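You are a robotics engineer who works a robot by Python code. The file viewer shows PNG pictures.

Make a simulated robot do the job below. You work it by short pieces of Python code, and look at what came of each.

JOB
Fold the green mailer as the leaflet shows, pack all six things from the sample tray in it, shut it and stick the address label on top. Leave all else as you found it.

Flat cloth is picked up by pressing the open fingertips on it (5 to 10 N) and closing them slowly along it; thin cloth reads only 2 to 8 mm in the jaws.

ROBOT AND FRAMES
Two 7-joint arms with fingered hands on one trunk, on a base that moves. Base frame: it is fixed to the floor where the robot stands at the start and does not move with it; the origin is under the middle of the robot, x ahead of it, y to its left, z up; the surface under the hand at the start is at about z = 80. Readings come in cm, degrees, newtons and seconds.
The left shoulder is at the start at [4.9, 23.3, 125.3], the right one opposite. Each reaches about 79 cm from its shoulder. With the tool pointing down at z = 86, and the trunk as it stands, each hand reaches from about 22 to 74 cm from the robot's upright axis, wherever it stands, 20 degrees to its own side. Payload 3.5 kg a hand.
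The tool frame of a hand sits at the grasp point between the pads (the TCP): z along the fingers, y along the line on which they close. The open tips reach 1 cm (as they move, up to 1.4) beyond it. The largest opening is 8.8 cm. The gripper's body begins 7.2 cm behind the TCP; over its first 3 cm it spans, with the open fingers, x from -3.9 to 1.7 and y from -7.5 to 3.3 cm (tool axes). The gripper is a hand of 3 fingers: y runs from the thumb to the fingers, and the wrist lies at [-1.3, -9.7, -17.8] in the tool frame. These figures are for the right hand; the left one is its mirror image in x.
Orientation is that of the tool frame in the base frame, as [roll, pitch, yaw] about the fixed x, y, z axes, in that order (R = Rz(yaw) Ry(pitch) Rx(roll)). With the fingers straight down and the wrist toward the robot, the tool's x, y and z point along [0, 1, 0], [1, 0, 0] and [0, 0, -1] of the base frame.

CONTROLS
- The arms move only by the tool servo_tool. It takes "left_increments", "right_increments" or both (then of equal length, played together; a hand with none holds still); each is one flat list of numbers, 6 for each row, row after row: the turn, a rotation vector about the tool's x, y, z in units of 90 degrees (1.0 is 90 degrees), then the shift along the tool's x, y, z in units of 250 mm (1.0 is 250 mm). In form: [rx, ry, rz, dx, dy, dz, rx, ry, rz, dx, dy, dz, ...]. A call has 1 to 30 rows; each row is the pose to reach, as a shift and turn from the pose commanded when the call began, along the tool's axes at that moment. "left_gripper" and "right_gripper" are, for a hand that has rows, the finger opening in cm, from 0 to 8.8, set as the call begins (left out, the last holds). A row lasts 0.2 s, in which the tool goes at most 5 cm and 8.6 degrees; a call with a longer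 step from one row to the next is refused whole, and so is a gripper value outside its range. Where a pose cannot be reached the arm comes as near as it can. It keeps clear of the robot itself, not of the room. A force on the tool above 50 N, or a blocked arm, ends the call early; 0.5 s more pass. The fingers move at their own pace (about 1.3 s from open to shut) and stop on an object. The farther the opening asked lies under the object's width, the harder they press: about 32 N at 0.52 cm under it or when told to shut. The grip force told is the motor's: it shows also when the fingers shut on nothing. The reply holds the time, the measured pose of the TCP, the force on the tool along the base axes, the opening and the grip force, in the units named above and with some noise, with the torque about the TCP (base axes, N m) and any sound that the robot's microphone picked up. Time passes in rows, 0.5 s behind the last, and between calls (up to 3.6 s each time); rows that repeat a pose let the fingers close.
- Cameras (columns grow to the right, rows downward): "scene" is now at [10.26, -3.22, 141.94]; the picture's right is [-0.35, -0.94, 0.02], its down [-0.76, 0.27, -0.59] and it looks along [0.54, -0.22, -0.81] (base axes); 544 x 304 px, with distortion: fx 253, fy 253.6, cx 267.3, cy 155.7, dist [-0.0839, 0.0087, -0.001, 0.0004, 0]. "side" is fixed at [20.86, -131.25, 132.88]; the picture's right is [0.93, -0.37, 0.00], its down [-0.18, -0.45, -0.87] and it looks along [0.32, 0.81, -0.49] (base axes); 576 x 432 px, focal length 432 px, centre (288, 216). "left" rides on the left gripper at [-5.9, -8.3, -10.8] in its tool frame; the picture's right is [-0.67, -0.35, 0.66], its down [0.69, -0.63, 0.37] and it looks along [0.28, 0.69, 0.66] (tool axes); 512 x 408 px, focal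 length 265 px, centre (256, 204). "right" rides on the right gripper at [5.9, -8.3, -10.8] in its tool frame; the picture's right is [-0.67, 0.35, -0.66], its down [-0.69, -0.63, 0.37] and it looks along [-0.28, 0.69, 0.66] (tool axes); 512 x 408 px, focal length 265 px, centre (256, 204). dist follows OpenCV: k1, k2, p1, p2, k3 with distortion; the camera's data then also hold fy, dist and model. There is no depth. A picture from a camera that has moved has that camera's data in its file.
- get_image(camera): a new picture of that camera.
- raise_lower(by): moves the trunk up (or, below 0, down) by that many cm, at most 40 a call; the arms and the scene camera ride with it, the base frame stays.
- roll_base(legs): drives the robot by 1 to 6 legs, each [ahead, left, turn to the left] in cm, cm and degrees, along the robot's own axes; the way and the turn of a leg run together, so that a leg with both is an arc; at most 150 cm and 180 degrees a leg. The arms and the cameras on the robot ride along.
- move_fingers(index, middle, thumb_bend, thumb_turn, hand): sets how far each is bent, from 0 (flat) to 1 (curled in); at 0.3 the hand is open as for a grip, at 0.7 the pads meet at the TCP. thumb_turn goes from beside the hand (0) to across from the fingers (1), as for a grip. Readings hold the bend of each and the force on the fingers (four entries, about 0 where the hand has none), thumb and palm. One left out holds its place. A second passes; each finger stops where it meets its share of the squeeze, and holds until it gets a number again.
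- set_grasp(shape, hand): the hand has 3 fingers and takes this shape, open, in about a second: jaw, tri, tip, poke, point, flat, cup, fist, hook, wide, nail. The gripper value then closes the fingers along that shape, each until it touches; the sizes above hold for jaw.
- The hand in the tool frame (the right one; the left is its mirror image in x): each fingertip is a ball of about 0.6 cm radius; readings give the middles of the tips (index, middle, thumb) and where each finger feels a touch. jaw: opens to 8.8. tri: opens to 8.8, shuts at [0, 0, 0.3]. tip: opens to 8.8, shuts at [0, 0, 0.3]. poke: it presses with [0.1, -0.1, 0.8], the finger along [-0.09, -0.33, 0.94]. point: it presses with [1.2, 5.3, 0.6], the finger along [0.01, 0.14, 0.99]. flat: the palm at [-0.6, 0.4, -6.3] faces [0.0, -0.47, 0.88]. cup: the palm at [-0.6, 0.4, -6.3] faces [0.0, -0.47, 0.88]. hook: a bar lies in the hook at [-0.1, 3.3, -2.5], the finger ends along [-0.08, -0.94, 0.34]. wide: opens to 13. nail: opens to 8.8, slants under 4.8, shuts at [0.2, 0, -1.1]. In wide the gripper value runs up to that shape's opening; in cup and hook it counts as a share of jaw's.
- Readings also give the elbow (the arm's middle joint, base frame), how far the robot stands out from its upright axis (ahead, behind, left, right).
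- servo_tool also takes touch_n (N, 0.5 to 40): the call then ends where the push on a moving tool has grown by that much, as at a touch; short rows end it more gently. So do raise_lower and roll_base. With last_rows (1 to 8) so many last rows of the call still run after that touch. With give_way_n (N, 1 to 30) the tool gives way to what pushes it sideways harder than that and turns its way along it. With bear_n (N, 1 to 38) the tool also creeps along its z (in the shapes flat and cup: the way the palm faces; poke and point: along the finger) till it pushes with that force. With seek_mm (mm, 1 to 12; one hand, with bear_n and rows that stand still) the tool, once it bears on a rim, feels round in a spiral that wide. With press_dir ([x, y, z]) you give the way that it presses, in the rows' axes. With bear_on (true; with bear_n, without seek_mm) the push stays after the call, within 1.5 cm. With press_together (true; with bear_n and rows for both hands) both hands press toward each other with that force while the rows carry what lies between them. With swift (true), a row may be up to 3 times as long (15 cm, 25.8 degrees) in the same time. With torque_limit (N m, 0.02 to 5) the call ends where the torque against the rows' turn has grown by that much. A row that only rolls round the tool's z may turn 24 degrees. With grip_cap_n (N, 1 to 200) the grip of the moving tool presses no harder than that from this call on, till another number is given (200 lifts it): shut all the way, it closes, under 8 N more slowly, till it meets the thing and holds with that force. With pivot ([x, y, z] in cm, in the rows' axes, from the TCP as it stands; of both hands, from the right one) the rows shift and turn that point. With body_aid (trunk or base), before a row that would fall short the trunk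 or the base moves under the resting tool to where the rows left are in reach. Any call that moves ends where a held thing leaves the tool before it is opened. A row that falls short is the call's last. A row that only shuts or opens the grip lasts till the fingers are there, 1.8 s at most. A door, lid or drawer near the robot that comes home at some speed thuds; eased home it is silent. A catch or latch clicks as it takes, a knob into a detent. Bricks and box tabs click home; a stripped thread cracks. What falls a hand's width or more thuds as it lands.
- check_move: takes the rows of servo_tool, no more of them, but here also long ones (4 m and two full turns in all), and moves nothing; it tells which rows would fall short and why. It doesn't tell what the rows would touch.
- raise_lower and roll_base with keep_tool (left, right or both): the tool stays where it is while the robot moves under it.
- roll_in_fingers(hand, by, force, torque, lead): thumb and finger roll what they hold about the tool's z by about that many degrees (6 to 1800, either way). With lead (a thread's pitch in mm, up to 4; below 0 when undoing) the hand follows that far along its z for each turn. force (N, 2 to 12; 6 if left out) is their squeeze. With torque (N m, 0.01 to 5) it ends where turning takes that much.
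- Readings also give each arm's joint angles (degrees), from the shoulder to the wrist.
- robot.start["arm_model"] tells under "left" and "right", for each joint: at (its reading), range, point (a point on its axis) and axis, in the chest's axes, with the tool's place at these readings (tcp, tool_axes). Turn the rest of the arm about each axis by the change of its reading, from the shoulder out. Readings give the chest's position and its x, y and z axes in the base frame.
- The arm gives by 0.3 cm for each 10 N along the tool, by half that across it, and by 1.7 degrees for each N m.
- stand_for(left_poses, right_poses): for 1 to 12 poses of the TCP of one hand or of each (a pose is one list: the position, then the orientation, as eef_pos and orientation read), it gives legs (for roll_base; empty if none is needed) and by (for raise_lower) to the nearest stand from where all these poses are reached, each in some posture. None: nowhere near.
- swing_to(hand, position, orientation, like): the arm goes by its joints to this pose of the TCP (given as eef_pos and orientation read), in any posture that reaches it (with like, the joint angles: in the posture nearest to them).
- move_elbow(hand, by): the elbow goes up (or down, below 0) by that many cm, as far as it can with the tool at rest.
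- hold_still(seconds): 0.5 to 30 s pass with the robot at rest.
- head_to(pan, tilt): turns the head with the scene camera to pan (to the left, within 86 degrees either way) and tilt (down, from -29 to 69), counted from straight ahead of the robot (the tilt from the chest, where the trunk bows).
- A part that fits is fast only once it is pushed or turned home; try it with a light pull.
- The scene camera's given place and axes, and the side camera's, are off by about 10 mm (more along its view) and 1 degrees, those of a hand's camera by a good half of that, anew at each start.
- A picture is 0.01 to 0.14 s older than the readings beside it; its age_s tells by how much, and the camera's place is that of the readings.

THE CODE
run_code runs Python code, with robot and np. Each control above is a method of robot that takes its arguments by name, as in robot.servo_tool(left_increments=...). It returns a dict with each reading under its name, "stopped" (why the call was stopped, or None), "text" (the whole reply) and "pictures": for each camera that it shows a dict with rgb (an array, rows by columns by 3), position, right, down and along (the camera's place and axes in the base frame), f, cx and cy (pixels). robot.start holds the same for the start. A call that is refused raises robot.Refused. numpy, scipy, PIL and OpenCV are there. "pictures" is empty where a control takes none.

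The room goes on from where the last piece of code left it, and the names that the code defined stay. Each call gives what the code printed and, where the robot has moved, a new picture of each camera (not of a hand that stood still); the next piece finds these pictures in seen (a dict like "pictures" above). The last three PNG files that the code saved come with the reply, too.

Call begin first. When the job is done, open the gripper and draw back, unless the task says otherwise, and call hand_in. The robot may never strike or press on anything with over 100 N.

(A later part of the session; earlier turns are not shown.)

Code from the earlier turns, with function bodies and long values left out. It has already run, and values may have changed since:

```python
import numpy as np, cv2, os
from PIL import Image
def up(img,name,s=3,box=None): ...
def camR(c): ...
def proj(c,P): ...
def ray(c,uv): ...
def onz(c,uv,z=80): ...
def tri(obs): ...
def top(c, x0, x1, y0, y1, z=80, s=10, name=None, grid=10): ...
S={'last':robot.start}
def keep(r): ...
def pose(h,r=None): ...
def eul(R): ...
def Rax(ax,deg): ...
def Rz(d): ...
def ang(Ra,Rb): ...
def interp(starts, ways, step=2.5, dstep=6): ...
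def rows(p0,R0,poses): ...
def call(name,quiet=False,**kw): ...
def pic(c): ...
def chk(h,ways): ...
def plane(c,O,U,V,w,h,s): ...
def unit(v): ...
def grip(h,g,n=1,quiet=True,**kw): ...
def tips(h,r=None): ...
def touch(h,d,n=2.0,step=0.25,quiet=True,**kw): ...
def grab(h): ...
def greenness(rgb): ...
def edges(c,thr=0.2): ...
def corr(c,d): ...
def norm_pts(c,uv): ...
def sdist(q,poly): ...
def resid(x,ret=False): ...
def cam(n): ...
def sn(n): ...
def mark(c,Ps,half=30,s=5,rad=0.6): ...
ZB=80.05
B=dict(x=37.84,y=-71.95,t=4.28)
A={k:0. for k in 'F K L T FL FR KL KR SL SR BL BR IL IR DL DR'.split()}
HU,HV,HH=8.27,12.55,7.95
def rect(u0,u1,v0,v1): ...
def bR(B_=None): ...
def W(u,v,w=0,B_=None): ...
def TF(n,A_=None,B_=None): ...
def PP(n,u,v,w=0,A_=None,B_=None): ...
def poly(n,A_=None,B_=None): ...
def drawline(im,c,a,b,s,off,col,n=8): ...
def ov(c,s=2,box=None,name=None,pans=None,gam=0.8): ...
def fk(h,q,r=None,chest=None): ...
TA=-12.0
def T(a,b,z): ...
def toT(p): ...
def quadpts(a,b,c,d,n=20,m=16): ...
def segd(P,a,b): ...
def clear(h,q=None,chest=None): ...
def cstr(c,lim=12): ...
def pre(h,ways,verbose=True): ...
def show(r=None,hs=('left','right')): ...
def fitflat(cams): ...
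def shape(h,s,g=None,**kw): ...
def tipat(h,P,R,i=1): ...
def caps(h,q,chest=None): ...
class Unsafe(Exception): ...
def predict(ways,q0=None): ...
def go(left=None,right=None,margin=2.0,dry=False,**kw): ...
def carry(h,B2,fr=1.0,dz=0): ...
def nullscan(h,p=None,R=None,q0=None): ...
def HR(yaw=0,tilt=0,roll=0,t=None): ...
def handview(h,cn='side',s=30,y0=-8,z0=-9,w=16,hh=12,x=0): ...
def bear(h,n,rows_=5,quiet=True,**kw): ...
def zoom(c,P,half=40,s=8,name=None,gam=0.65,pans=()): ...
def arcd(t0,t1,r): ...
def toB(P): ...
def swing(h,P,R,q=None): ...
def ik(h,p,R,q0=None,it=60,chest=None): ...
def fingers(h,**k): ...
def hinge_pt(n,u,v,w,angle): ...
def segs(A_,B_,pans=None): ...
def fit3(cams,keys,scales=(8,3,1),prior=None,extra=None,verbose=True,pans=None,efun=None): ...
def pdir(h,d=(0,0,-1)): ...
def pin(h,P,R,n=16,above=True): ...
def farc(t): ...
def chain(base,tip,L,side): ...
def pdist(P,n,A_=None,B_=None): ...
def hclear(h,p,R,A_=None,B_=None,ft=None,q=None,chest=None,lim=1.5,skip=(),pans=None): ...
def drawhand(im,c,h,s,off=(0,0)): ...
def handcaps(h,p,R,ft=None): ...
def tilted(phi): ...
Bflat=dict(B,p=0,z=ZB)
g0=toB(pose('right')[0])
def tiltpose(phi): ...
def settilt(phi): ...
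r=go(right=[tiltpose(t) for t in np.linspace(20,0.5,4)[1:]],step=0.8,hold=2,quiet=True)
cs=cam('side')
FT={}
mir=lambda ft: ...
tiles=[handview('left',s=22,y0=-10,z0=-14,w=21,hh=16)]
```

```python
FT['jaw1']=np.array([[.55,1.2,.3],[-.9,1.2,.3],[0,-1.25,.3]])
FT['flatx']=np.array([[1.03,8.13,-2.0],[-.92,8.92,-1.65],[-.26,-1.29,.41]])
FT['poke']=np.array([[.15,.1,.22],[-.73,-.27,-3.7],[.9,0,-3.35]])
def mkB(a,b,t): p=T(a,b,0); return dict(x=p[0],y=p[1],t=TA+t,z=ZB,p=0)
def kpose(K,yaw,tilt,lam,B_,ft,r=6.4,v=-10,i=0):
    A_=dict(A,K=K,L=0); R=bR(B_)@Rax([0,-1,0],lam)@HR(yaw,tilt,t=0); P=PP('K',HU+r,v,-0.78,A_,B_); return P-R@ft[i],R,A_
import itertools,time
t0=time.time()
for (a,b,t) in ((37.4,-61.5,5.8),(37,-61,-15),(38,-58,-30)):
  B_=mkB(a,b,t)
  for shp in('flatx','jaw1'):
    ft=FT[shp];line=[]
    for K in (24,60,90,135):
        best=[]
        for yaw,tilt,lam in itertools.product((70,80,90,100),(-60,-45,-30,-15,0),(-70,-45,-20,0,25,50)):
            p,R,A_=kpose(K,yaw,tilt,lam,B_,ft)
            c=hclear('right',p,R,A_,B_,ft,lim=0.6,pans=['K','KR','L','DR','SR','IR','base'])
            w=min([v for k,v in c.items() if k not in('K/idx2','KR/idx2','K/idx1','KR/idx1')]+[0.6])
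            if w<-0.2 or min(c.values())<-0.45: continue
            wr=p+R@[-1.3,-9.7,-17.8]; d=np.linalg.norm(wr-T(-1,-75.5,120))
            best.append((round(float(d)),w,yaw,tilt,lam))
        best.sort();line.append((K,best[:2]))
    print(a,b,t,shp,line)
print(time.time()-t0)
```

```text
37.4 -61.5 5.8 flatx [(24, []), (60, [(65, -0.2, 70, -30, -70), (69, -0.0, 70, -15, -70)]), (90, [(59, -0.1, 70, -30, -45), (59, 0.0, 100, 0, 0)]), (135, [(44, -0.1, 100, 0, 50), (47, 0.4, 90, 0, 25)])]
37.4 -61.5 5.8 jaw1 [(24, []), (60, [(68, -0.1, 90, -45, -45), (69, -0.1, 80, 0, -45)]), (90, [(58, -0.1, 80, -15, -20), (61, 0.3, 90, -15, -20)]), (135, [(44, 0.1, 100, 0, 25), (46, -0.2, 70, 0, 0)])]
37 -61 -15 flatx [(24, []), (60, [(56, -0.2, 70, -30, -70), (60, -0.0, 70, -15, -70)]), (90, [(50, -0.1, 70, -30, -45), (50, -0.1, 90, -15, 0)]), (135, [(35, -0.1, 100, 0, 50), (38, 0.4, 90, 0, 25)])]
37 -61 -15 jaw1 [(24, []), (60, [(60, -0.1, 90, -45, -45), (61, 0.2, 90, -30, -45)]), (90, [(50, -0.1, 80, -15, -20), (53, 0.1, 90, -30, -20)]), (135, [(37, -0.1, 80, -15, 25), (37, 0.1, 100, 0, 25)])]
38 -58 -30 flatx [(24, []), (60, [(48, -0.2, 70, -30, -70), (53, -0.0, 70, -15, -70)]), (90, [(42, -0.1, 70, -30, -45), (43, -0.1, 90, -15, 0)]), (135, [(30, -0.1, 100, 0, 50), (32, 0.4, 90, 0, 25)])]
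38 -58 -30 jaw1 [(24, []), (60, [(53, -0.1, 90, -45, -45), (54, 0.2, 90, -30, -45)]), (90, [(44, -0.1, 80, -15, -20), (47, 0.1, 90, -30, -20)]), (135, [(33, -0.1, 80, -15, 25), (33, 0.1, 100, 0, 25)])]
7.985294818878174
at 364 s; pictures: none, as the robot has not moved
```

```python
FT['flat3']=np.array([[.57,4.87,.16],[-.95,5.02,.25],[3.3,4.75,-3.9]])
FT['flat15']=np.array([[.8,6.7,-.75],[-.92,7.2,-.4],[3.3,4.75,-3.9]])
def kpose(K,yaw,tilt,lam,B_,ft,r=6.4,v=-10,i=1):
    A_=dict(A,K=K,L=0); R=bR(B_)@Rz(yaw-90)@Rax([0,-1,0],lam)@HR(90,tilt,t=0); P=PP('K',HU+r,v,-0.78,A_,B_); return P-R@ft[i],R,A_
B_=mkB(37,-61,-15)
for shp in('flat','flat15','flat3'):
    ft=FT[shp];print(shp)
    for K,rs in ((24,(12,15,18)),(40,(9,12)),(60,(6.4,9)),(90,(6.4,)),(135,(6.4,))):
      for r_ in rs:
        best=[]
        for yaw,tilt,dl in itertools.product((60,70,80,90),(-50,-40,-30,-20),(-20,0,25)):
            lam=K-180+dl
            p,R,A_=kpose(K,yaw,tilt,lam,B_,ft,r_,-9.5)
            c=hclear('right',p,R,A_,B_,ft,lim=0.6,pans=['K','KR','L','DR','SR','IR'])
            w=min([v for k,v in c.items() if k[-4:] not in('idx2','mid2')]+[0.6])
            if w<-0.3: continue
            wr=p+R@[-1.3,-9.7,-17.8]; d=np.linalg.norm(wr-T(-1,-75.5,120))
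            best.append((round(float(d)),w,yaw,tilt,dl))
        best.sort();print('  ',K,r_,best[:4])
```

```text
flat
   24 12 []
   24 15 []
   24 18 []
   40 9 []
   40 12 []
   60 6.4 []
   60 9 [(62, -0.1, 80, -20, 25), (62, -0.1, 90, -30, 25)]
   90 6.4 [(56, -0.1, 80, -20, 25), (57, -0.1, 90, -30, 25), (59, -0.3, 80, -20, 0), (59, -0.3, 90, -30, -20)]
   135 6.4 [(50, -0.0, 80, -20, 0), (51, -0.1, 90, -30, 25), (53, -0.3, 90, -30, 0), (53, 0.6, 80, -20, -20)]
flat15
   24 12 []
   24 15 []
   24 18 []
   40 9 [(59, -0.2, 90, -50, 25), (59, -0.1, 90, -50, -20)]
   40 12 [(60, -0.3, 80, -40, -20), (63, -0.1, 90, -40, -20)]
   60 6.4 []
   60 9 [(56, -0.2, 80, -40, 25), (56, -0.2, 90, -50, 25), (56, -0.1, 90, -50, -20), (57, -0.2, 60, -20, 25)]
   90 6.4 [(57, -0.2, 80, -20, 25), (57, 0.2, 90, -40, -20), (57, 0.4, 70, -20, 0), (57, 0.4, 80, -30, 0)]
   135 6.4 [(46, 0.1, 80, -20, 25), (47, -0.3, 70, -30, 0), (47, 0.3, 60, -20, -20), (47, 0.6, 70, -20, 0)]
flat3
   24 12 []
   24 15 [(66, 0.1, 90, -50, -20)]
   24 18 [(67, 0.1, 90, -50, -20)]
   40 9 [(61, 0.0, 90, -50, -20), (61, -0.0, 90, -50, 0)]
   40 12 [(58, -0.2, 80, -50, -20), (61, 0.2, 90, -50, -20), (66, -0.0, 90, -40, 25)]
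   60 6.4 [(58, -0.3, 80, -40, 25), (58, -0.3, 90, -50, 25), (58, -0.1, 90, -50, -20), (58, -0.1, 90, -50, 0)]
   60 9 [(54, -0.3, 80, -50, 0), (58, 0.2, 80, -40, 0), (58, 0.2, 90, -50, 0), (58, 0.6, 90, -50, -20)]
   90 6.4 [(54, 0.1, 70, -20, 25), (55, -0.3, 90, -50, 25), (55, -0.0, 90, -50, -20), (55, 0.2, 60, -20, 0)]
   135 6.4 [(39, -0.3, 60, -20, 25), (42, 0.5, 70, -20, 25), (44, -0.3, 60, -30, 0), (44, 0.6, 60, -20, 0)]
at 364 s; pictures: none, as the robot has not moved
```

```python
def hpts(h,R,ft):
    P=[];rad=[];nm=[]
    for n,a,b,r in handcaps(h,np.zeros(3),R,ft):
        k=max(2,int(np.linalg.norm(b-a)/0.6)+1); P.append(np.linspace(a,b,k));rad+=[r]*k;nm+=[n]*k
    return np.vstack(P),np.array(rad),np.array(nm)
def rod(K,L,yaw,tilt,lam,r,v,B_,ft):
    A_=dict(A,K=K,L=L); R=bR(B_)@Rz(yaw-90)@Rax([0,-1,0],lam)@HR(90,tilt,t=0); n='K' if r<8 else 'L'
    P,rad,nm=hpts('right',R,ft); N=TF(n,A_,B_)[0][:,2]; p=PP(n,HU+r,v,-6,A_,B_)-R@ft[1]
    for it in range(40):
        D={k:pdist(P+p,k,A_,B_)-rad for k in('K','L','KR','DR')}; k=min(D,key=lambda k:D[k].min()); d=D[k].min()
        if d<0.03: break
        p=p+N*d
    i=D[k].argmin(); Rn,tn=TF(k,A_,B_); loc=(P[i]+p-tn)@Rn
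    low=(P[:,2]+p[2]-rad); j=low.argmin()
    return p,R,A_,(k,str(nm[i]),round(loc[0]-HU,1),round(loc[1],1),round(min(D['KR'].min(),D['DR'].min()),1),'low',str(nm[j]),round(low[j]-ZB,1))
B_=mkB(38,-58,-28);ft=FT['flat']
for K,L,yaw,tilt,lam,r_,v in [(24,0,85,-25,0,18,-9),(24,0,90,-32,0,18,-9),(24,0,90,-32,-15,18,-9),(24,0,80,-32,-15,18,-9),(40,10,90,-32,-15,13,-8),(60,5,90,-32,-15,9,-6),(60,0,90,-30,-15,6,-6),(90,0,90,-25,0,5,-6),(90,0,85,-25,0,5,-6),(115,0,85,-25,0,5,-6),(135,0,85,-25,10,5,-6),(135,0,80,-20,10,5,-6)]:
    p,R,A_,info=rod(K,L,yaw,tilt,lam,r_,v,B_,ft); wr=p+R@[-1.3,-9.7,-17.8]
    print((K,L,yaw,tilt,lam,r_),*info,toT(wr),round(np.linalg.norm(wr-T(-1,-75.5,120))))
```

```text
(24, 0, 85, -25, 0, 18) DR palm 16.5 -18.3 0.0 low cam 2.5 [ 44.52 -98.44  90.28] 59
(24, 0, 90, -32, 0, 18) DR palm 16.8 -17.3 0.0 low cam 1.2 [ 45.55 -99.79  88.52] 61
(24, 0, 90, -32, -15, 18) DR palm 17.2 -17.3 -0.0 low flange 1.2 [  46.51 -100.3    88.05] 62
(24, 0, 80, -32, -15, 18) DR palm 15.9 -17.0 -0.0 low flange 0.7 [ 43.03 -98.29  87.52] 59
(40, 10, 90, -32, -15, 13) DR th2 10.9 -12.7 -0.0 low flange 3.0 [ 42.57 -97.07  89.77] 57
(60, 5, 90, -32, -15, 9) L th2 8.0 -10.7 0.2 low flange 2.6 [ 40.04 -93.46  89.43] 54
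(60, 0, 90, -30, -15, 6) K th2 4.8 -10.7 0.4 low flange 0.3 [ 38.83 -92.65  87.27] 54
(90, 0, 90, -25, 0, 5) K th2 5.3 -10.7 0.4 low cam 4.0 [ 36.09 -90.62  91.82] 49
(90, 0, 85, -25, 0, 5) K th2 5.3 -10.3 0.3 low cam 4.0 [ 34.64 -89.79  91.82] 48
(115, 0, 85, -25, 0, 5) K th2 7.2 -10.3 0.2 low cam 5.6 [ 31.9  -88.33  93.39] 44
(135, 0, 85, -25, 10, 5) K th2 7.9 -10.3 0.2 low cam 4.4 [ 28.5  -86.4   93.39] 41
(135, 0, 80, -20, 10, 5) L th2 8.5 -9.9 0.2 low idx2 5.7 [ 27.   -84.4   95.41] 38
at 364 s; pictures: none, as the robot has not moved
```

```python
def heldpath(h,B2,n=8,dz=0):
    p,R=pose(h); B0=dict(B); q=toB(p); out=[]; p2=W(*q,B_=dict(B2,p=B.get('p',0),z=B.get('z',ZB)))
    for f in np.linspace(0,1,n+1)[1:]: out.append((p+(p2-p)*f+[0,0,dz],Rz((B2['t']-B0['t'])*f)@R))
    return out
go(left=(T(40,-48,100),HR(-10,20,t=TA)))
B2=mkB(39.5,-59,-28)
w=heldpath('right',B2,dz=0.15);print(go(right=w,dry=True))
grip('right',0,grip_cap_n=28)
r=go(right=w,step=0.5,dstep=1.8,hold=2)
B.update(B2);B['t']+=5
fit3([cam('side'),cam('scene')],['x','y','t','F','K','L'],scales=(15,8,3,1))
```

```text
L T [ 39.93 -48.07  99.8 ] box [ 3.65 13.15 19.7 ] F [0.1, -1.5, -0.4] w 8.41 ff [0.0, 0.0, 0.1, 0.0, 0.0, 0.0] j [91, 44, -76, 110, 105, -96, 105] 
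DRY right ikerr 1.2 [  36   37  -54  133   90 -151  164] table:10.1(palm) mutual 9.1
[('right', 'ik', np.float64(1.2462686336795021), array([  36,   37,  -54,  133,   90, -151,  164]))]
Traceback (most recent call last):
  File "code59", line 10, in <module>
    r=go(right=w,step=0.5,dstep=1.8,hold=2)
  File "code25", line 41, in go
    if bad: raise Unsafe(str(bad))
            ^^^^^^^^^^^^^^^^^^^^^^
Unsafe: [('right', 'ik', np.float64(1.2464271602224863), array([  36,   37,  -54,  133,   90, -151,  164]))]
at 365 s; pictures: scene, left, side
```

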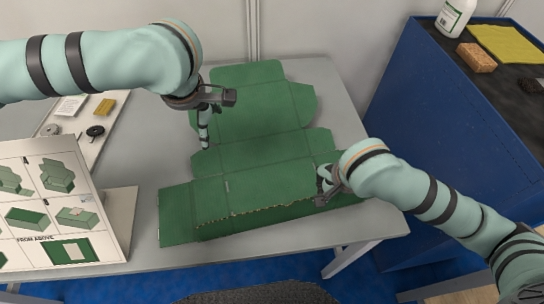

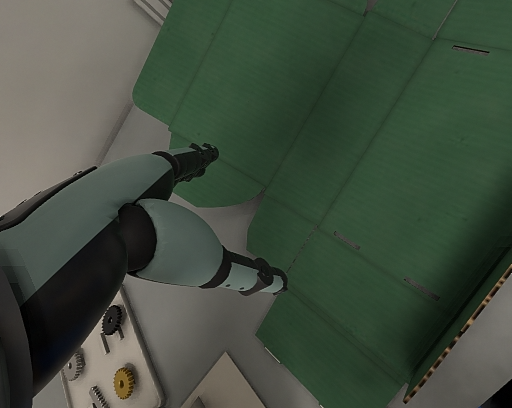

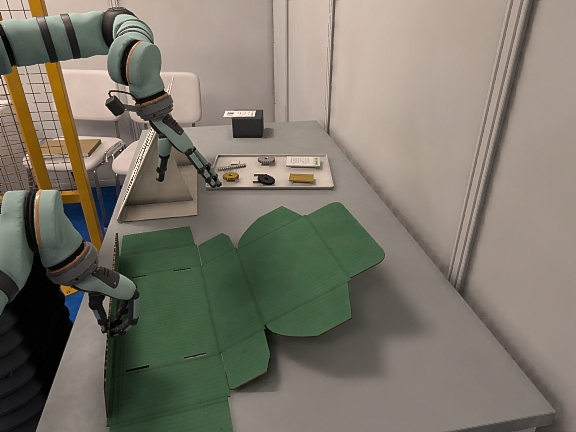

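```python
B2=mkB(41.5,-59.5,-28)
w=heldpath('right',B2,dz=0.15);print(chk('right',w)[:300]);bad=go(right=w,dry=True)
if not bad:
    r=go(right=w,step=0.5,dstep=1.8,hold=2)
    B.update(B2);B['t']+=5
    fit3([cam('side'),cam('scene')],['x','y','t','F','K','L'],scales=(15,8,3,1))
```

```text
every row is in reach
right fingertips at the last pose, as now bent (base frame): [[17.2, -68.8, 86.5], [16.3, -70.1, 86.7], [16.2, -68.6, 86.7]]
DRY right ikerr 0.0 [  37   36  -52  130   95 -157  168] table:10.7(palm) mutual 7.6
R T [ 30.82 -64.08  86.79] box [-6.89 -1.87  6.58] F [0.1, 0.31, 0.38] w 0.0 ff [15.3, 11.1, 0.0, 0.1, 26.1, 0.0] j [47, 42, -62, 131, 91, -142, 167] 
FIT [ 39.98 -57.07  80.05] t -15.8 F=97.7(0.6) K=25.3(1.1) L=-3.1(1.6) med 0.26 in 0.92
at 371 s; pictures: scene, right, side
```

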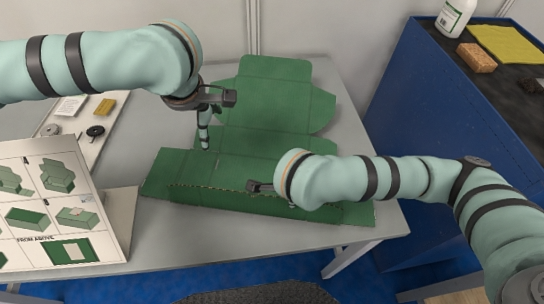

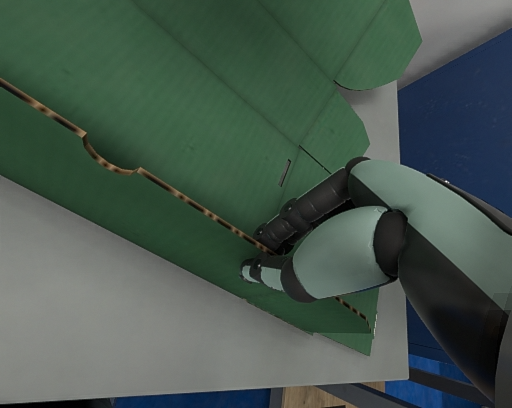

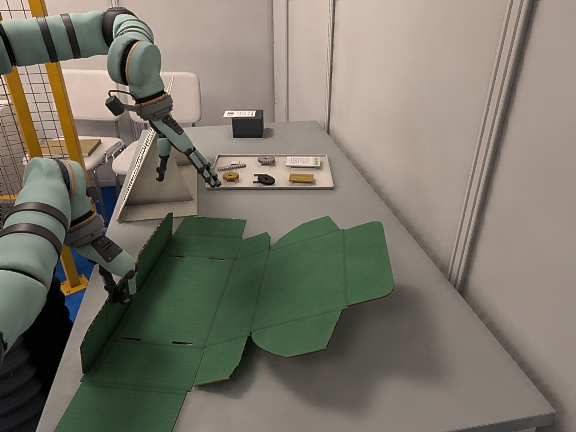

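```python
p,R=pose('right')
go(right=(p+T(-2.5,-2.0,0),Rz(3)@R),step=0.5)
fit3([cam('side'),cam('scene')],['x','y','t','F','K','L'],scales=(15,8,3,1))
Rl=HR(-5,10)
w=[tipat('left',W(-10.5,9,12),Rl,2),tipat('left',W(-10.5,9,6.3),Rl,2)]
print(hclear('left',*w[-1]),S['last']['left_fingertips'])
go(left=w)
```

```text
R T [ 28.31 -66.13  86.82] box [ -8.76 -11.9    6.77] F [0.8, 0.4, -0.2] w 0.0 ff [17.5, 7.9, 0.1, 0.0, 25.4, 0.1] j [46, 47, -64, 138, 88, -138, 164] 
FIT [ 37.91 -59.68  80.05] t -19.3 F=98.1(0.8) K=25.4(1.0) L=-3.0(1.5) med 0.28 in 0.95
{} [[-1.0, 8.08, -2.14], [0.92, 8.92, -1.65], [0.13, -1.31, 0.53]]
L T [ 32.51 -48.6   86.64] box [-8.76  8.67  6.59] F [-0.1, 0.1, 0.2] w 8.41 ff [0.1, 0.1, 0.0, 0.0, 0.0, 0.0] j [72, 41, -85, 125, 65, -90, 108] leaflet:3.3(fore)
at 375 s; pictures: scene, right, left, side
```

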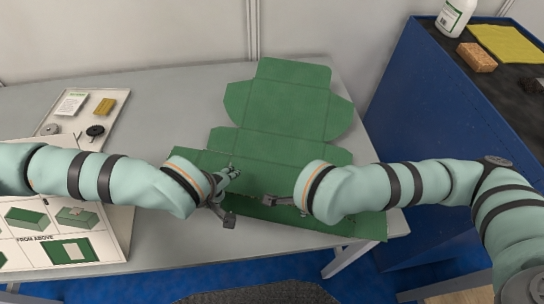

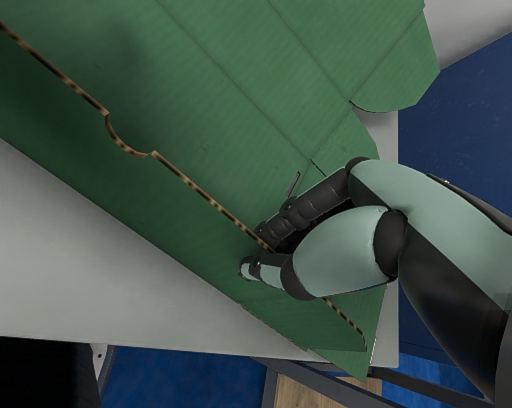

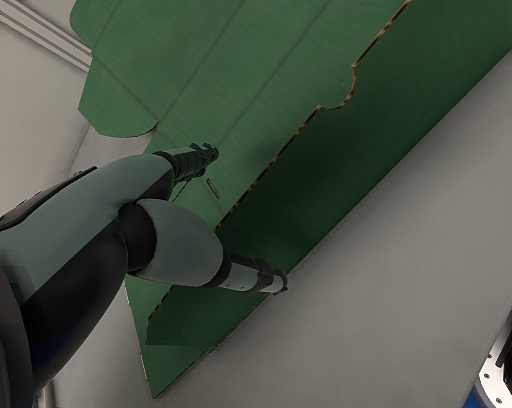

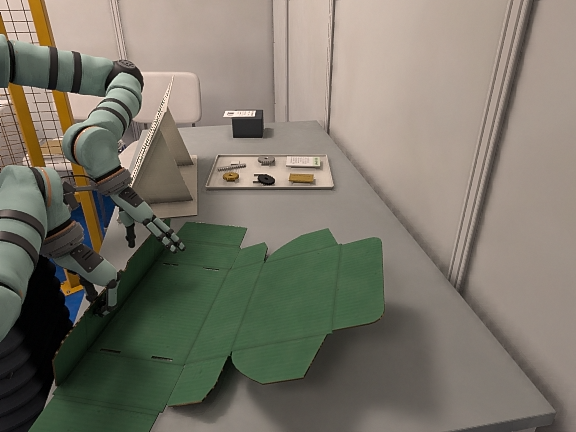

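```python
p,R=pose('left')
go(left=(p+bR()@[5.4,-0.4,0],Rz(-6)@R),step=0.5)
B['t']-=9
fit3([cam('side'),cam('scene')],['x','y','t','F','K','L'],scales=(15,8,3,1))
go(left=(pose('left')[0]+bR()@[-0.8,0,6],None),quiet=True)
shape('left','flat')
for yaw in(0,15,30):
    Rl=HR(yaw,18);w=[tipat('left',W(3,3,9),Rl),tipat('left',W(3,3,0.9),Rl)]
    print(hclear('left',*w[-1]));go(left=w,dry=True)
```

```text
Traceback (most recent call last):
  File "code62", line 3, in <module>
    go(left=(p+bR()@[5.4,-0.4,0],Rz(-6)@R),step=0.5)
    ~~^^^^^^^^^^^^^^^^^^^^^^^^^^^^^^^^^^^^^^^^^^^^^^
  File "code25", line 41, in go
    if bad: raise Unsafe(str(bad))
            ^^^^^^^^^^^^^^^^^^^^^^
Unsafe: [('left', 'leaflet', (1.5831685546623158, 'fore'))]
at 375 s; pictures: none, as the robot has not moved
```

```python
call('move_elbow',hand='left',by=7)
p,R=pose('left')
go(left=(p+bR()@[5.4,-0.4,0],R),step=0.5)
B['t']-=9
fit3([cam('side'),cam('scene')],['x','y','t','F','K','L'],scales=(15,8,3,1))
go(left=(pose('left')[0]+bR()@[-0.8,0,6],None),quiet=True)
shape('left','flat')
for yaw in(0,15,30):
    Rl=HR(yaw,18);w=[tipat('left',W(3,3,9),Rl),tipat('left',W(3,3,0.9),Rl)]
    print(hclear('left',*w[-1]));go(left=w,dry=True)
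```

```text
L T [ 32.5  -48.65  86.64] box [-8.75  8.63  6.59] F [-0.4, 0.2, -0.2] w 8.41 ff [0.0, 0.1, 0.1, 0.1, 0.0, 0.0] j [85, 40, -99, 125, 63, -79, 115] leaflet:4.5(fore)
R T [ 28.35 -66.16  86.81] box [-6.89 -9.27  6.76] F [0.3, -0.2, 0.1] w 0.0 ff [16.7, 9.5, 0.1, 0.1, 25.9, 0.0] j [46, 47, -64, 137, 88, -138, 164] 
Traceback (most recent call last):
  File "code63", line 4, in <module>
    go(left=(p+bR()@[5.4,-0.4,0],R),step=0.5)
    ~~^^^^^^^^^^^^^^^^^^^^^^^^^^^^^^^^^^^^^^^
  File "code25", line 41, in go
    if bad: raise Unsafe(str(bad))
            ^^^^^^^^^^^^^^^^^^^^^^
Unsafe: [('mutual', np.float64(0.8547460711206183))]
at 376 s; pictures: scene, side
```

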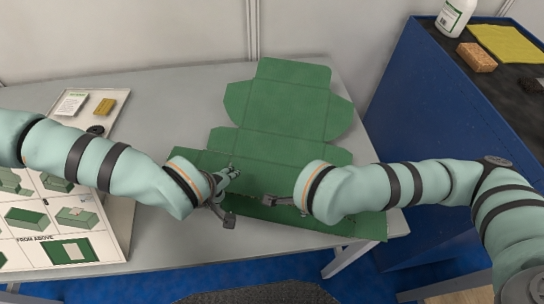

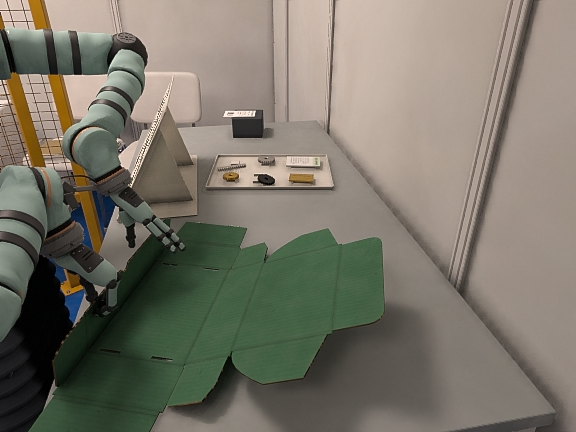

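```python
p,R=pose('left')
go(left=(p+bR()@[5.5,1.0,0],R),step=0.5)
B['t']-=9
fit3([cam('side'),cam('scene')],['x','y','t','F','K','L'],scales=(15,8,3,1))
grip('right',3.0);grip('right',3.0)
p,R=pose('right')
go(right=[(p+T(1,0,4),R),(T(33,-80,97),HR(10,5,t=TA))])
go(left=(pose('left')[0]+bR()@[-0.8,0,6],None),quiet=True)
shape('left','flat');shape('right','flat')
fit3([cam('side'),cam('scene')],['x','y','t','p','F','K','L'])
for yaw in(0,15,30):
    Rl=HR(yaw,18);w=[tipat('left',W(3,3,9),Rl),tipat('left',W(3,3,0.9),Rl)]
    print(hclear('left',*w[-1]));go(left=w,dry=True)
```

```text
L T [ 37.69 -49.32  86.52] box [-3.63  9.71  6.47] F [-0.7, 1.3, 0.2] w 10.0 ff [0.0, 0.0, 0.0, 0.0, 0.5, 0.0] j [87, 39, -97, 114, 66, -70, 104] leaflet:3.8(fore)
FIT [ 38.34 -60.66  80.05] t -24.5 F=98.5(0.8) K=25.3(1.0) L=-3.0(1.4) med 0.25 in 0.93
R T [ 32.93 -79.95  96.95] box [  3.09 -19.8   16.9 ] F [0.0, 0.1, -0.4] w 2.96 ff [0.1, 0.0, 0.0, 0.0, 0.0, 0.0] j [14, 28, 10, 142, 103, -155, 80] table:8.0(upper)
FIT [ 38.66 -61.5   80.39] t -24.5 p=2.3(0.4) F=84.0(0.9) K=14.3(1.5) L=6.8(2.0) med 2.32 in 0.40
{'base/idx2': 0.5, 'base/mid2': 0.1, 'table/mid2': 0.6}
DRY left ikerr 0.0 [ 86  20 -99  99  76 -72 104] leaflet:5.1(upper) table:5.9(palm) mutual 10.5
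{'base/idx2': 0.5, 'base/mid2': 0.1, 'table/mid2': 0.6}
DRY left ikerr 0.0 [  89   14 -100   95   80  -78  123] leaflet:6.7(upper) table:5.9(palm) mutual 7.3
{'base/idx2': 0.5, 'base/mid2': 0.1, 'table/mid2': 0.6}
DRY left ikerr 0.0 [  91    8 -100   88   87  -82  137] leaflet:8.7(fore) table:5.9(palm) mutual 5.2
at 388 s; pictures: scene, right, left, side
```

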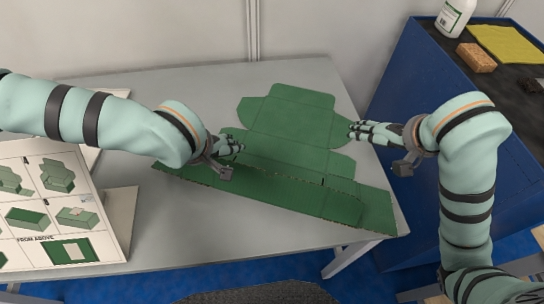

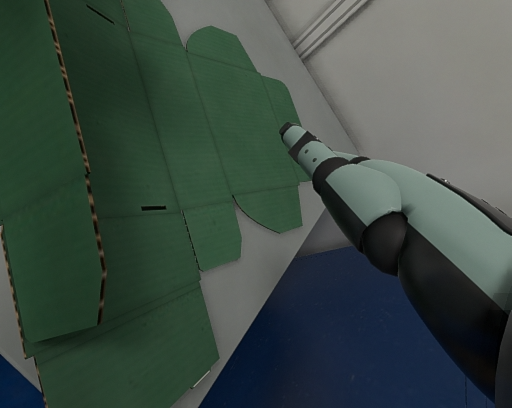

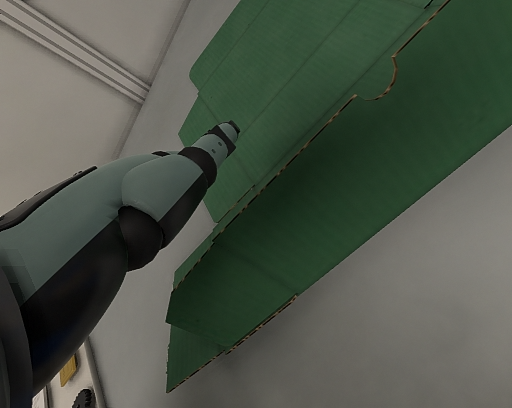

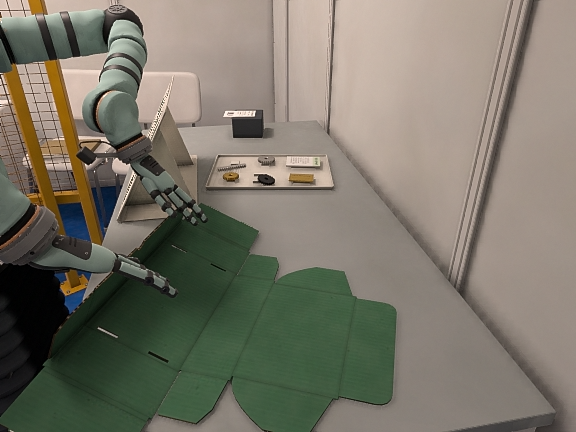

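```python
Bflat=mkB(38.34,-60.66,-24.5);A.update(F=97,K=28,L=0);settilt(29)
cs=cam('side');fit3([cs,cam('scene'),cam('right')],['x','y','z','t','p','F','K','L'])
c=W(HU,0,0);Bflat=dict(x=0,y=0,t=B['t'],p=0,z=ZB);o=c-Rz(B['t'])@[HU,0,0];Bflat.update(x=o[0],y=o[1]);print(toT(o))
Rl=HR(5,42)
for wz in (16,10,6,3):
    print(wz,hclear('left',*tipat('left',W(3.5,3,wz,Bflat),Rl)))
go(left=[tipat('left',W(3.5,3,17,Bflat),Rl),tipat('left',W(3.5,3,1,Bflat),Rl),tipat('left',W(3.5,3,1,Bflat),HR(5,20))],dry=True)
print(toB(tips('left')),hclear('left',*pose('left'),lim=4))
```

```text
FIT [ 38.79 -60.99  83.2 ] t -24.6 z=83.2(0.1) p=21.5(0.2) F=95.5(0.7) K=22.1(0.8) L=-0.7(0.9) med 0.23 in 0.95
[ 38.27 -60.75  80.17]
16 {}
10 {}
6 {}
3 {'base/idx2': 0.7, 'base/mid2': 0.2}
DRY left ikerr 0.0 [  93   18 -105   97   81  -66  109] leaflet:8.1(upper) table:5.9(palm) mutual 10.0
[[-2.16  9.36  9.7 ]
 [-1.05 11.22  9.86]
 [-5.49  6.85 11.41]] {'F/th2': 3.1, 'F/th1': 3.0}
at 388 s; pictures: none, as the robot has not moved
```

```python
Rl=HR(0,38)
go(left=[(pose('left')[0]+[0,0,4],None),tipat('left',W(1.5,0,17,Bflat),Rl),tipat('left',W(1.5,0,4.5,Bflat),Rl)],quiet=True)
go(left=tipat('left',W(0.3,-0.5,1.6,Bflat),HR(0,20)),step=0.7,dstep=3)
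B.update(Bflat);A.update(K=25,L=-3)
touch('left',[0,0,-2.5],7,step=0.2)
bear('left',15,14,quiet=False,bear_on=True,press_dir=pdir('left'))
fit3([cam('side'),cam('scene'),cam('right')],['x','y','t','F','K','L']);print(toB(tips('left')),hclear('left',*pose('left'),lim=2.5))
```

```text
L T [ 29.8  -58.38  83.16] box [-8.6  -1.36 -3.44] F [0.3, 0.5, -0.2] w 0.0 ff [0.0, 0.0, 0.0, 0.0, 0.1, 0.0] j [94, 17, -104, 104, 79, -70, 114] table:6.8(palm)
L T [ 29.86 -58.54  81.55] box [-8.56 -1.48  1.5 ] F [-2.65, 2.92, 12.73] w 0.0 ff [0.0, 15.2, 0.1, 0.1, 0.0, 0.0] j [92, 15, -105, 103, 73, -71, 117] leaflet:7.8(upper) table:5.5(palm)
FIT [ 38.24 -60.8   80.05] t -24.5 F=89.0(0.9) K=24.3(0.8) L=-2.9(1.1) med 0.32 in 0.92
[[-0.04 -2.37  1.18]
 [ 0.49 -0.48  0.42]
 [-2.85 -4.89  3.85]] {'base/idx2': 0.4, 'base/mid2': -0.4, 'base/mid1': 1.1, 'base/idx1': 1.9, 'F/th1': 1.2, 'F/th0': -0.3, 'F/palm': 1.0, 'table/idx2': 0.7, 'table/mid2': -0.1}
at 399 s; pictures: scene, right, left, side
```

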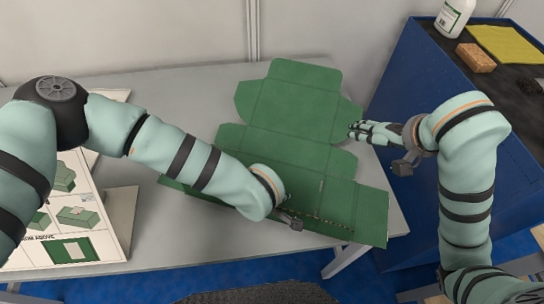

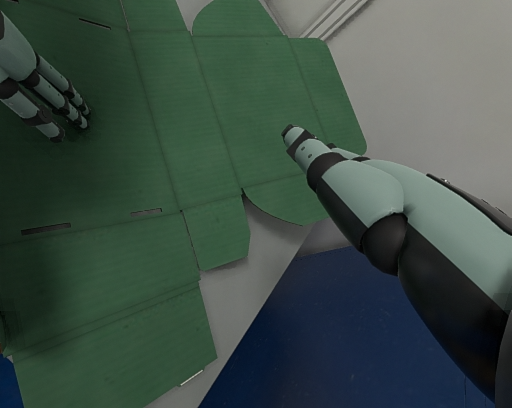

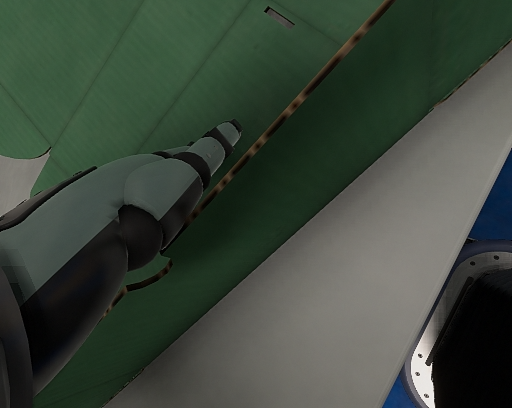

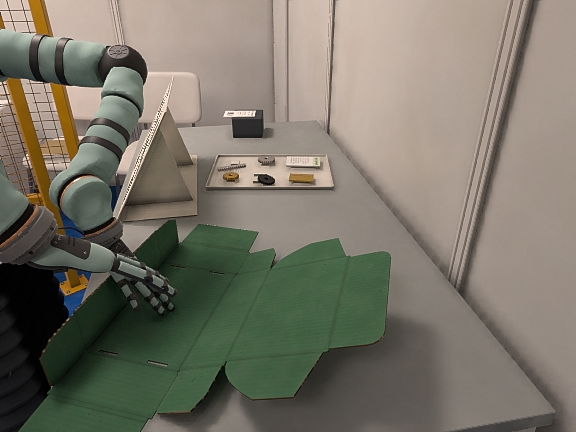

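```python
ftR=np.array(S['last']['right_fingertips']);print(ftR, toT(fk('right',S['last']['right_joint angles'])[0][1]))
def rodR(yaw,tilt,lam): return bR()@Rz(yaw-90)@Rax([0,-1,0],lam)@HR(90,tilt,t=0)
def tp(u,v,w,yaw,tilt,lam): R=rodR(yaw,tilt,lam); return (W(u,v,w)-R@ftR[1],R)
INS=[tp(21,-25,12,45,-10,0),tp(22,-22,3.5,55,-25,-5),tp(23.5,-17,3.3,62,-27,-8),tp(24,-13,3.8,72,-29,-10),tp(23.5,-10,4.3,78,-30,-10)]
q=None
for p,R in INS:
    q,e=ik('right',p,R,q);print(q.astype(int),'%.1f'%e,cstr(clear('right',q),6),hclear('right',p,R,q=q,lim=1.0))
FOLD=[]
for K,L,yaw,tilt,lam,r_,v in [(30,5,80,-30,-12,16,-9),(40,12,84,-30,-15,14,-8),(52,12,88,-30,-15,11,-7),(64,5,88,-29,-15,8.5,-6),(76,0,88,-27,-8,6,-6),(90,0,88,-25,0,5,-6),(105,0,86,-25,0,4.2,-6),(120,0,86,-25,5,3.5,-6),(133,0,86,-25,10,3,-6)]:
    p,R,A_,info=rod(K,L,yaw,tilt,lam,r_,v,B,ftR);FOLD.append((p,R));q,e=ik('right',p,R,q)
    mut=min(segd(np.linspace(a,b,5),a2,b2).min()-r-r2 for k,a,b,r in caps('left',S['last']['left_joint angles']) for k2,a2,b2,r2 in caps('right',q))
    print(K,*info,q.astype(int),'%.1f'%e,cstr(clear('right',q),6),'mut %.1f'%mut,hclear('right',p,R,A_,q=q,lim=0.8,pans=['F','FR','SR','IR']),hclear('left',*pose('left'),A_,q=S['last']['left_joint angles'],lim=.5,pans=['K','L','T','DL']))
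```

```text
[[ 0.99  8.13 -2.14]
 [-0.94  8.87 -1.64]
 [ 3.47  4.82 -4.03]] [  1.01 -75.99 118.79]
[  20    6   51  110   80 -126   -7] 0.0 table:5.4(upper) {}
[  23    4   60   81   84 -108  -43] 0.0 table:2.9(cam) {}
[  28    6   57   71   84 -108  -46] 0.0 table:2.1(wrist) {'DR/idx2': -0.2, 'DR/mid1': 0.6, 'DR/idx0': 0.8, 'DR/mid0': 0.9, 'DR/idx1': -0.3}
[  35   12   55   56   87 -111  -49] 0.0 table:1.9(wrist) {'DR/idx2': -0.3, 'DR/th2': -0.5, 'DR/mid1': 0.0, 'DR/palm': 0.9, 'DR/th1': 0.5, 'DR/idx0': -0.6, 'DR/mid2': 0.9, 'DR/mid0': -0.1, 'DR/idx1': -0.8}
[  38   13   53   49   87 -113  -52] 0.0 table:2.1(wrist) {'L/idx2': -0.5, 'L/mid2': 0.3, 'L/mid1': 0.2, 'L/idx1': -0.6, 'DR/idx2': -0.6, 'DR/th2': -0.3, 'DR/mid1': -0.5, 'DR/palm': -1.0, 'DR/th1': -0.7, 'DR/idx0': -0.3, 'DR/mid2': 0.3, 'DR/th0': 0.5, 'DR/mid0': -0.5, 'DR/idx1': -0.8}
30 DR th2 12.4 -12.9 -0.0 low flange 2.4 [  42   16   53   42   87 -113  -52] 0.0 table:2.7(wrist) mut 14.0 {} {'table/mid2': -0.1}
40 DR th2 12.0 -12.2 0.0 low flange 4.2 [  41   13   51   49   92 -123  -41] 0.0 table:4.4(wrist) mut 13.0 {} {'table/mid2': -0.1}
52 DR th2 10.1 -11.6 0.0 low flange 4.2 [  39   10   50   55   97 -130  -35] 0.0 table:4.4(wrist) mut 11.6 {} {'table/mid2': -0.1}
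64 L th2 8.1 -10.6 0.2 low flange 3.6 [  35    6   49   63   97 -131  -33] 0.0 table:3.8(wrist) mut 10.1 {} {'table/mid2': -0.1}
76 K th2 5.8 -10.5 0.4 low flange 3.0 [  32    1   49   71   94 -130  -39] 0.0 table:3.3(wrist) mut 9.2 {} {'table/mid2': -0.1}
90 K th2 5.5 -10.5 0.4 low cam 4.0 [  29   -1   48   80   92 -130  -43] 0.0 table:3.8(cam) mut 8.4 {} {'table/mid2': -0.1}
105 K th2 5.9 -10.4 0.3 low cam 4.4 [  26   -4   48   87   93 -130  -41] 0.0 table:4.2(cam) mut 8.3 {'FR/fore': 0.5} {'table/mid2': -0.1}
120 K th2 5.9 -10.4 0.3 low cam 3.9 [  24   -8   48   92   92 -130  -45] 0.0 table:3.7(cam) mut 8.2 {'FR/fore2': 0.4, 'FR/fore': 0.1} {'table/mid2': -0.1}
133 K th2 6.0 -10.4 0.3 low cam 3.1 [  22  -11   49   96   90 -128  -52] 0.0 table:2.9(cam) mut 8.1 {'FR/fore2': 0.4, 'FR/fore': 0.2} {'L/wrist': -1.8, 'L/flange': -0.4, 'T/fore2': -4.6, 'T/wrist': -4.4, 'table/mid2': -0.1}
at 399 s; pictures: none, as the robot has not moved
```

```python
go(right=INS[0])
nullscan('right',*FOLD[-2],ik('right',*FOLD[-2])[0])
call('move_elbow',hand='right',by=8)
q=None
for p,R in INS+FOLD:
    q,e=ik('right',p,R,q);print(q.astype(int),'%.1f'%e,cstr(clear('right',q),6),hclear('right',p,R,q=q,lim=1.5,pans=['F','FR']))
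```

```text
R T [ 38.86 -94.41  88.89] box [ 14.5  -30.34   8.84] F [0.4, -0.7, 0.4] w 8.05 ff [0.1, 0.0, 0.0, 0.0, 0.1, 0.1] j [12, 15, 41, 111, 83, -113, -4] table:5.3(upper)
-8 [  6.52 -97.42  98.06] [ 10  47 -18  91 118 -51 -63] table:3.7(cam) 0.0
-7 [  5.89 -95.71  96.26] [  9  42 -12  91 114 -58 -59] table:3.7(cam) 0.0
-6 [  5.46 -93.69  94.55] [  8  37  -5  91 110 -65 -56] table:3.7(cam) 0.0
-5 [  5.29 -91.4   92.99] [  7  31   0  91 107 -73 -54] table:3.7(cam) 0.0
-4 [  5.39 -88.91  91.67] [  8  25   6  91 104 -80 -52] table:3.7(cam) 0.0
-3 [  5.78 -86.28  90.63] [  9  19  12  91 102 -88 -50] table:3.7(cam) 0.0
-2 [  6.44 -83.6   89.9 ] [ 10  13  18  91  99 -96 -49] table:3.7(cam) 0.0
-1 [  7.38 -80.93  89.51] [  12    7   24   91   97 -104  -47] table:3.7(cam) 0.0
1 [  9.9  -75.93  89.73] [  18   -2   38   92   94 -119  -46] table:3.7(cam) 0.0
2 [ 11.41 -73.71  90.31] [  22   -6   45   92   92 -127  -45] table:3.7(cam) 0.0
3 [ 13.02 -71.75  91.15] [  27  -10   53   92   91 -134  -45] table:3.7(cam) 0.0
4 [ 14.7  -70.06  92.22] [  32  -13   61   92   89 -141  -45] table:3.7(cam) 0.0
5 [ 16.43 -68.65  93.49] [  37  -15   69   92   88 -147  -45] table:3.7(cam) 0.0
6 [ 18.17 -67.52  94.93] [  42  -16   77   93   86 -153  -46] table:3.7(cam) 0.0
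7 [ 19.9  -66.67  96.51] [  48  -17   86   93   83 -158  -47] table:3.7(cam) 0.0
8 [ 21.58 -66.12  98.18] [  54  -17   94   93   79 -161  -50] table:3.7(cam) 0.0
L T [ 30.08 -58.59  81.66] box [-8.34 -1.37  1.61] F [-0.8, 1.9, 15.2] w 0.0 ff [0.1, 15.4, 0.1, 0.0, 0.0, 0.1] j [91, 15, -105, 103, 73, -70, 117] leaflet:7.9(upper) table:5.5(palm)
R T [ 38.88 -94.44  88.93] box [ 14.53 -30.35   8.88] F [-0.7, 0.6, -0.5] w 8.05 ff [0.1, 0.1, 0.0, 0.0, 0.1, 0.0] j [-4, 47, 17, 110, 85, -72, 0] 
[ -4  46  17 109  85 -72   0] 0.0  {}
[  3  31  16  81 104 -65 -47] 0.0 table:2.9(cam) {}
[ 12  30  13  70 110 -70 -50] 0.0 table:2.1(wrist) {}
[ 23  31  10  55 117 -81 -55] 0.0 table:1.9(wrist) {}
[ 28  30   8  49 120 -86 -57] 0.0 table:2.1(wrist) {}
[ 34  31   7  42 121 -89 -57] 0.0 table:2.7(wrist) {}
[ 32  31   5  49 124 -94 -49] 0.0 table:4.4(wrist) {}
[ 29  31   4  55 125 -96 -46] 0.0 table:4.4(wrist) {}
[ 24  29   3  62 122 -93 -44] 0.0 table:3.8(wrist) {}
[ 19  28   3  70 116 -88 -49] 0.0 table:3.3(wrist) {}
[ 15  27   4  79 110 -85 -52] 0.0 table:3.8(cam) {}
[ 11  27   4  86 108 -82 -49] 0.0 table:4.2(cam) {}
[  8  25   5  91 104 -80 -52] 0.0 table:3.7(cam) {}
[  5  23   6  95 101 -77 -56] 0.0 table:2.9(cam) {}
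at 402 s; pictures: scene, right, side
```

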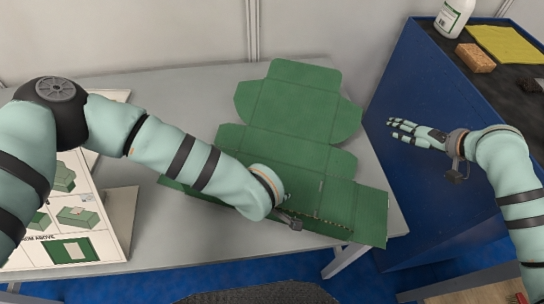

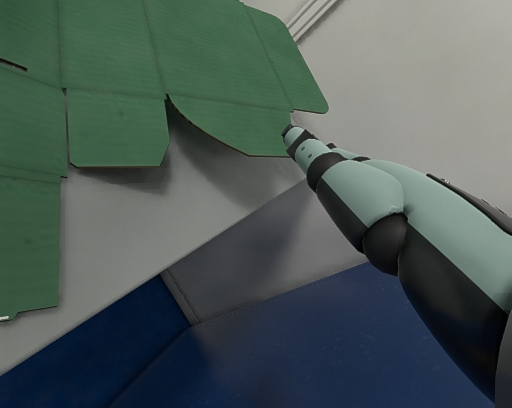

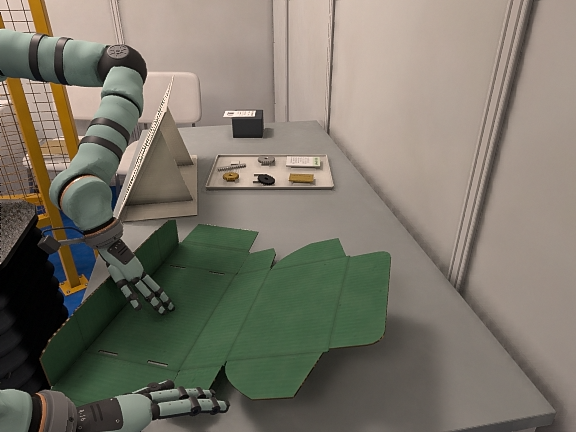

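```python
INS=[tp(23,-22.5,8,55,-20,-5),tp(23.5,-22,3.0,55,-25,-8),tp(25,-17,2.9,62,-27,-12),tp(25.3,-13,3.2,72,-29,-14),tp(24.5,-10,3.8,78,-30,-14)]
for p,R in INS: print(hclear('right',p,R,lim=0.8))
go(right=INS[:2],step=1.5)
r=go(right=INS[2:],step=0.6,dstep=2,touch_n=5)
cs=cam('side');cr=cam('right');fit3([cs,cam('scene'),cr],['x','y','t','K','L','DR'])
```

```text
{}
{}
{'DR/idx2': 0.7, 'DR/idx1': 0.2, 'DR/idx0': 0.4}
{'DR/idx2': 0.6, 'DR/th2': -0.2, 'DR/palm': 0.5, 'DR/th1': 0.1, 'DR/idx0': -0.3, 'DR/idx1': -0.2}
{'L/idx2': -0.1, 'L/idx1': -0.2, 'DR/idx2': -0.1, 'DR/th2': -0.7, 'DR/mid1': 0.4, 'DR/palm': -1.2, 'DR/th1': -0.8, 'DR/idx0': -0.9, 'DR/th0': 0.2, 'DR/mid0': 0.4, 'DR/idx1': -0.9}
R T [ 43.28 -92.7   78.01] box [ 17.81 -26.94  -2.04] F [-0.8, 0.0, -0.9] w 8.05 ff [0.1, 0.0, 0.0, 0.0, 0.0, 0.0] j [6, 31, 17, 76, 107, -67, -46] cab:6.7(wrist) table:2.5(wrist)
R T [ 50.59 -84.23  78.32] box [ 20.95 -16.21  -1.73] F [0.6, 0.1, -0.1] w 8.05 ff [0.1, 0.0, 0.0, 0.1, 0.0, 0.0] j [32, 30, 9, 42, 120, -89, -56] table:1.7(wrist)
FIT [ 38.45 -60.93  80.05] t -22.7 K=26.6(0.3) L=-0.4(0.4) DR=2.5(0.6) med 0.44 in 0.87
at 410 s; pictures: scene, right, side
```

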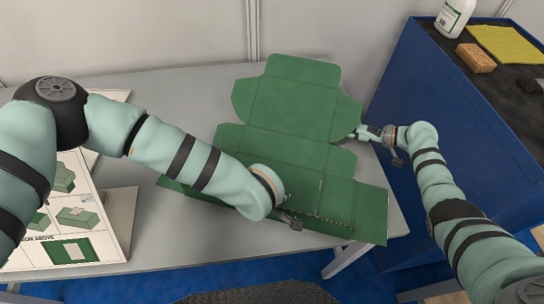

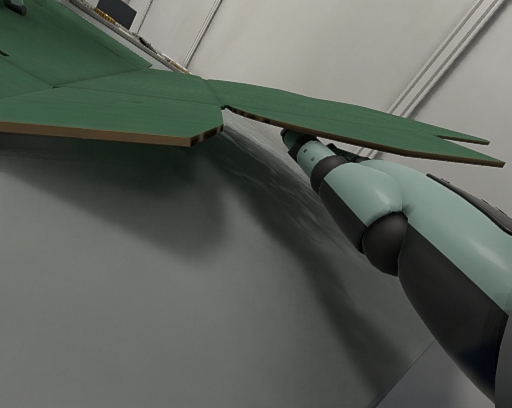

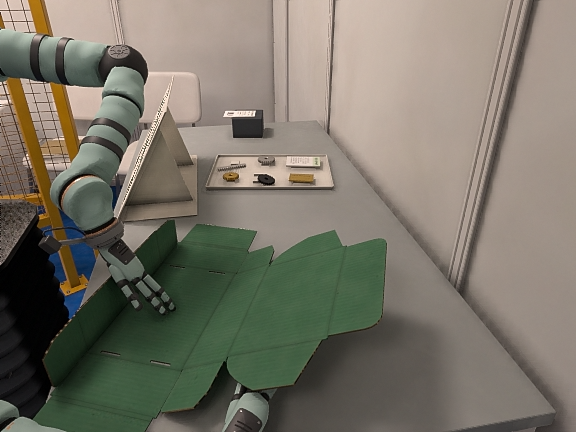

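```python
A.update(DR=0,L=0)
PL=[(30,5,80,-30,-12,16,-9),(40,12,84,-30,-15,14,-8),(52,12,88,-30,-15,11,-7),(64,5,88,-29,-15,8.5,-6),(76,0,88,-27,-8,6,-6),(90,0,88,-25,0,5,-6),(105,0,86,-25,0,4.2,-6),(120,0,86,-25,5,3.5,-6),(133,0,86,-25,10,3,-6)]
def foldto(pl,**k):
    K,L,yaw,tilt,lam,r_,v=pl; p,R,A_,info=rod(K,L,yaw,tilt,lam,r_,v,B,ftR)
    r=go(right=(p,R),step=0.7,dstep=2.5,hold=2,quiet=True,**k); A.update(K=K,L=L)
    print(K,r['right_finger forces'],r['right_mean force'],r['left_mean force'],r['stopped'],[int(x) for x in r['right_joint angles']])
for pl in PL[:3]: foldto(pl)
fit3([cam('side'),cam('scene')],['x','y','t','K','L','DR'],scales=(15,8,3,1));A['DR']=0
for pl in PL[3:5]: foldto(pl)
cs=cam('side');fit3([cs,cam('scene')],['x','y','t','K','L'],scales=(15,8,3,1))
ov(cs,2,(0,100,420,432),'a.png');
```

```text
30 [0.0, 0.0, 0.0, 0.0, 0.7, 0.0] [0.05, -0.29, -0.41] [0.42, 0.67, 15.7] None [36, 30, 8, 38, 120, -92, -58]
40 [0.0, 0.1, 0.0, 0.0, 1.0, 0.1] [0.37, -0.74, -0.85] [2.39, -0.56, 13.84] None [35, 31, 7, 45, 123, -97, -49]
52 [0.1, 0.0, 0.0, 0.0, 8.4, 0.1] [-0.41, -6.74, 1.43] [1.51, 1.51, 15.67] None [31, 30, 5, 52, 126, -100, -46]
FIT [ 38.38 -60.53  80.05] t -23.0 K=55.3(1.2) L=-2.0(1.5) DR=0.3(13.3) med 0.32 in 0.90
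64 [0.1, 0.1, 0.0, 0.0, 14.6, 0.0] [-0.64, -10.93, 2.5] [0.05, 6.82, 16.52] None [26, 28, 4, 61, 122, -95, -44]
76 [0.0, 0.0, 0.0, 0.0, 4.6, 0.0] [3.46, -2.44, -1.16] [-2.71, 3.8, 13.19] None [20, 27, 4, 71, 114, -90, -47]
FIT [ 37.67 -60.16  80.05] t -22.1 K=68.9(1.1) L=-1.0(1.5) med 0.26 in 0.84
at 418 s; pictures: scene, right, side, a.png
```

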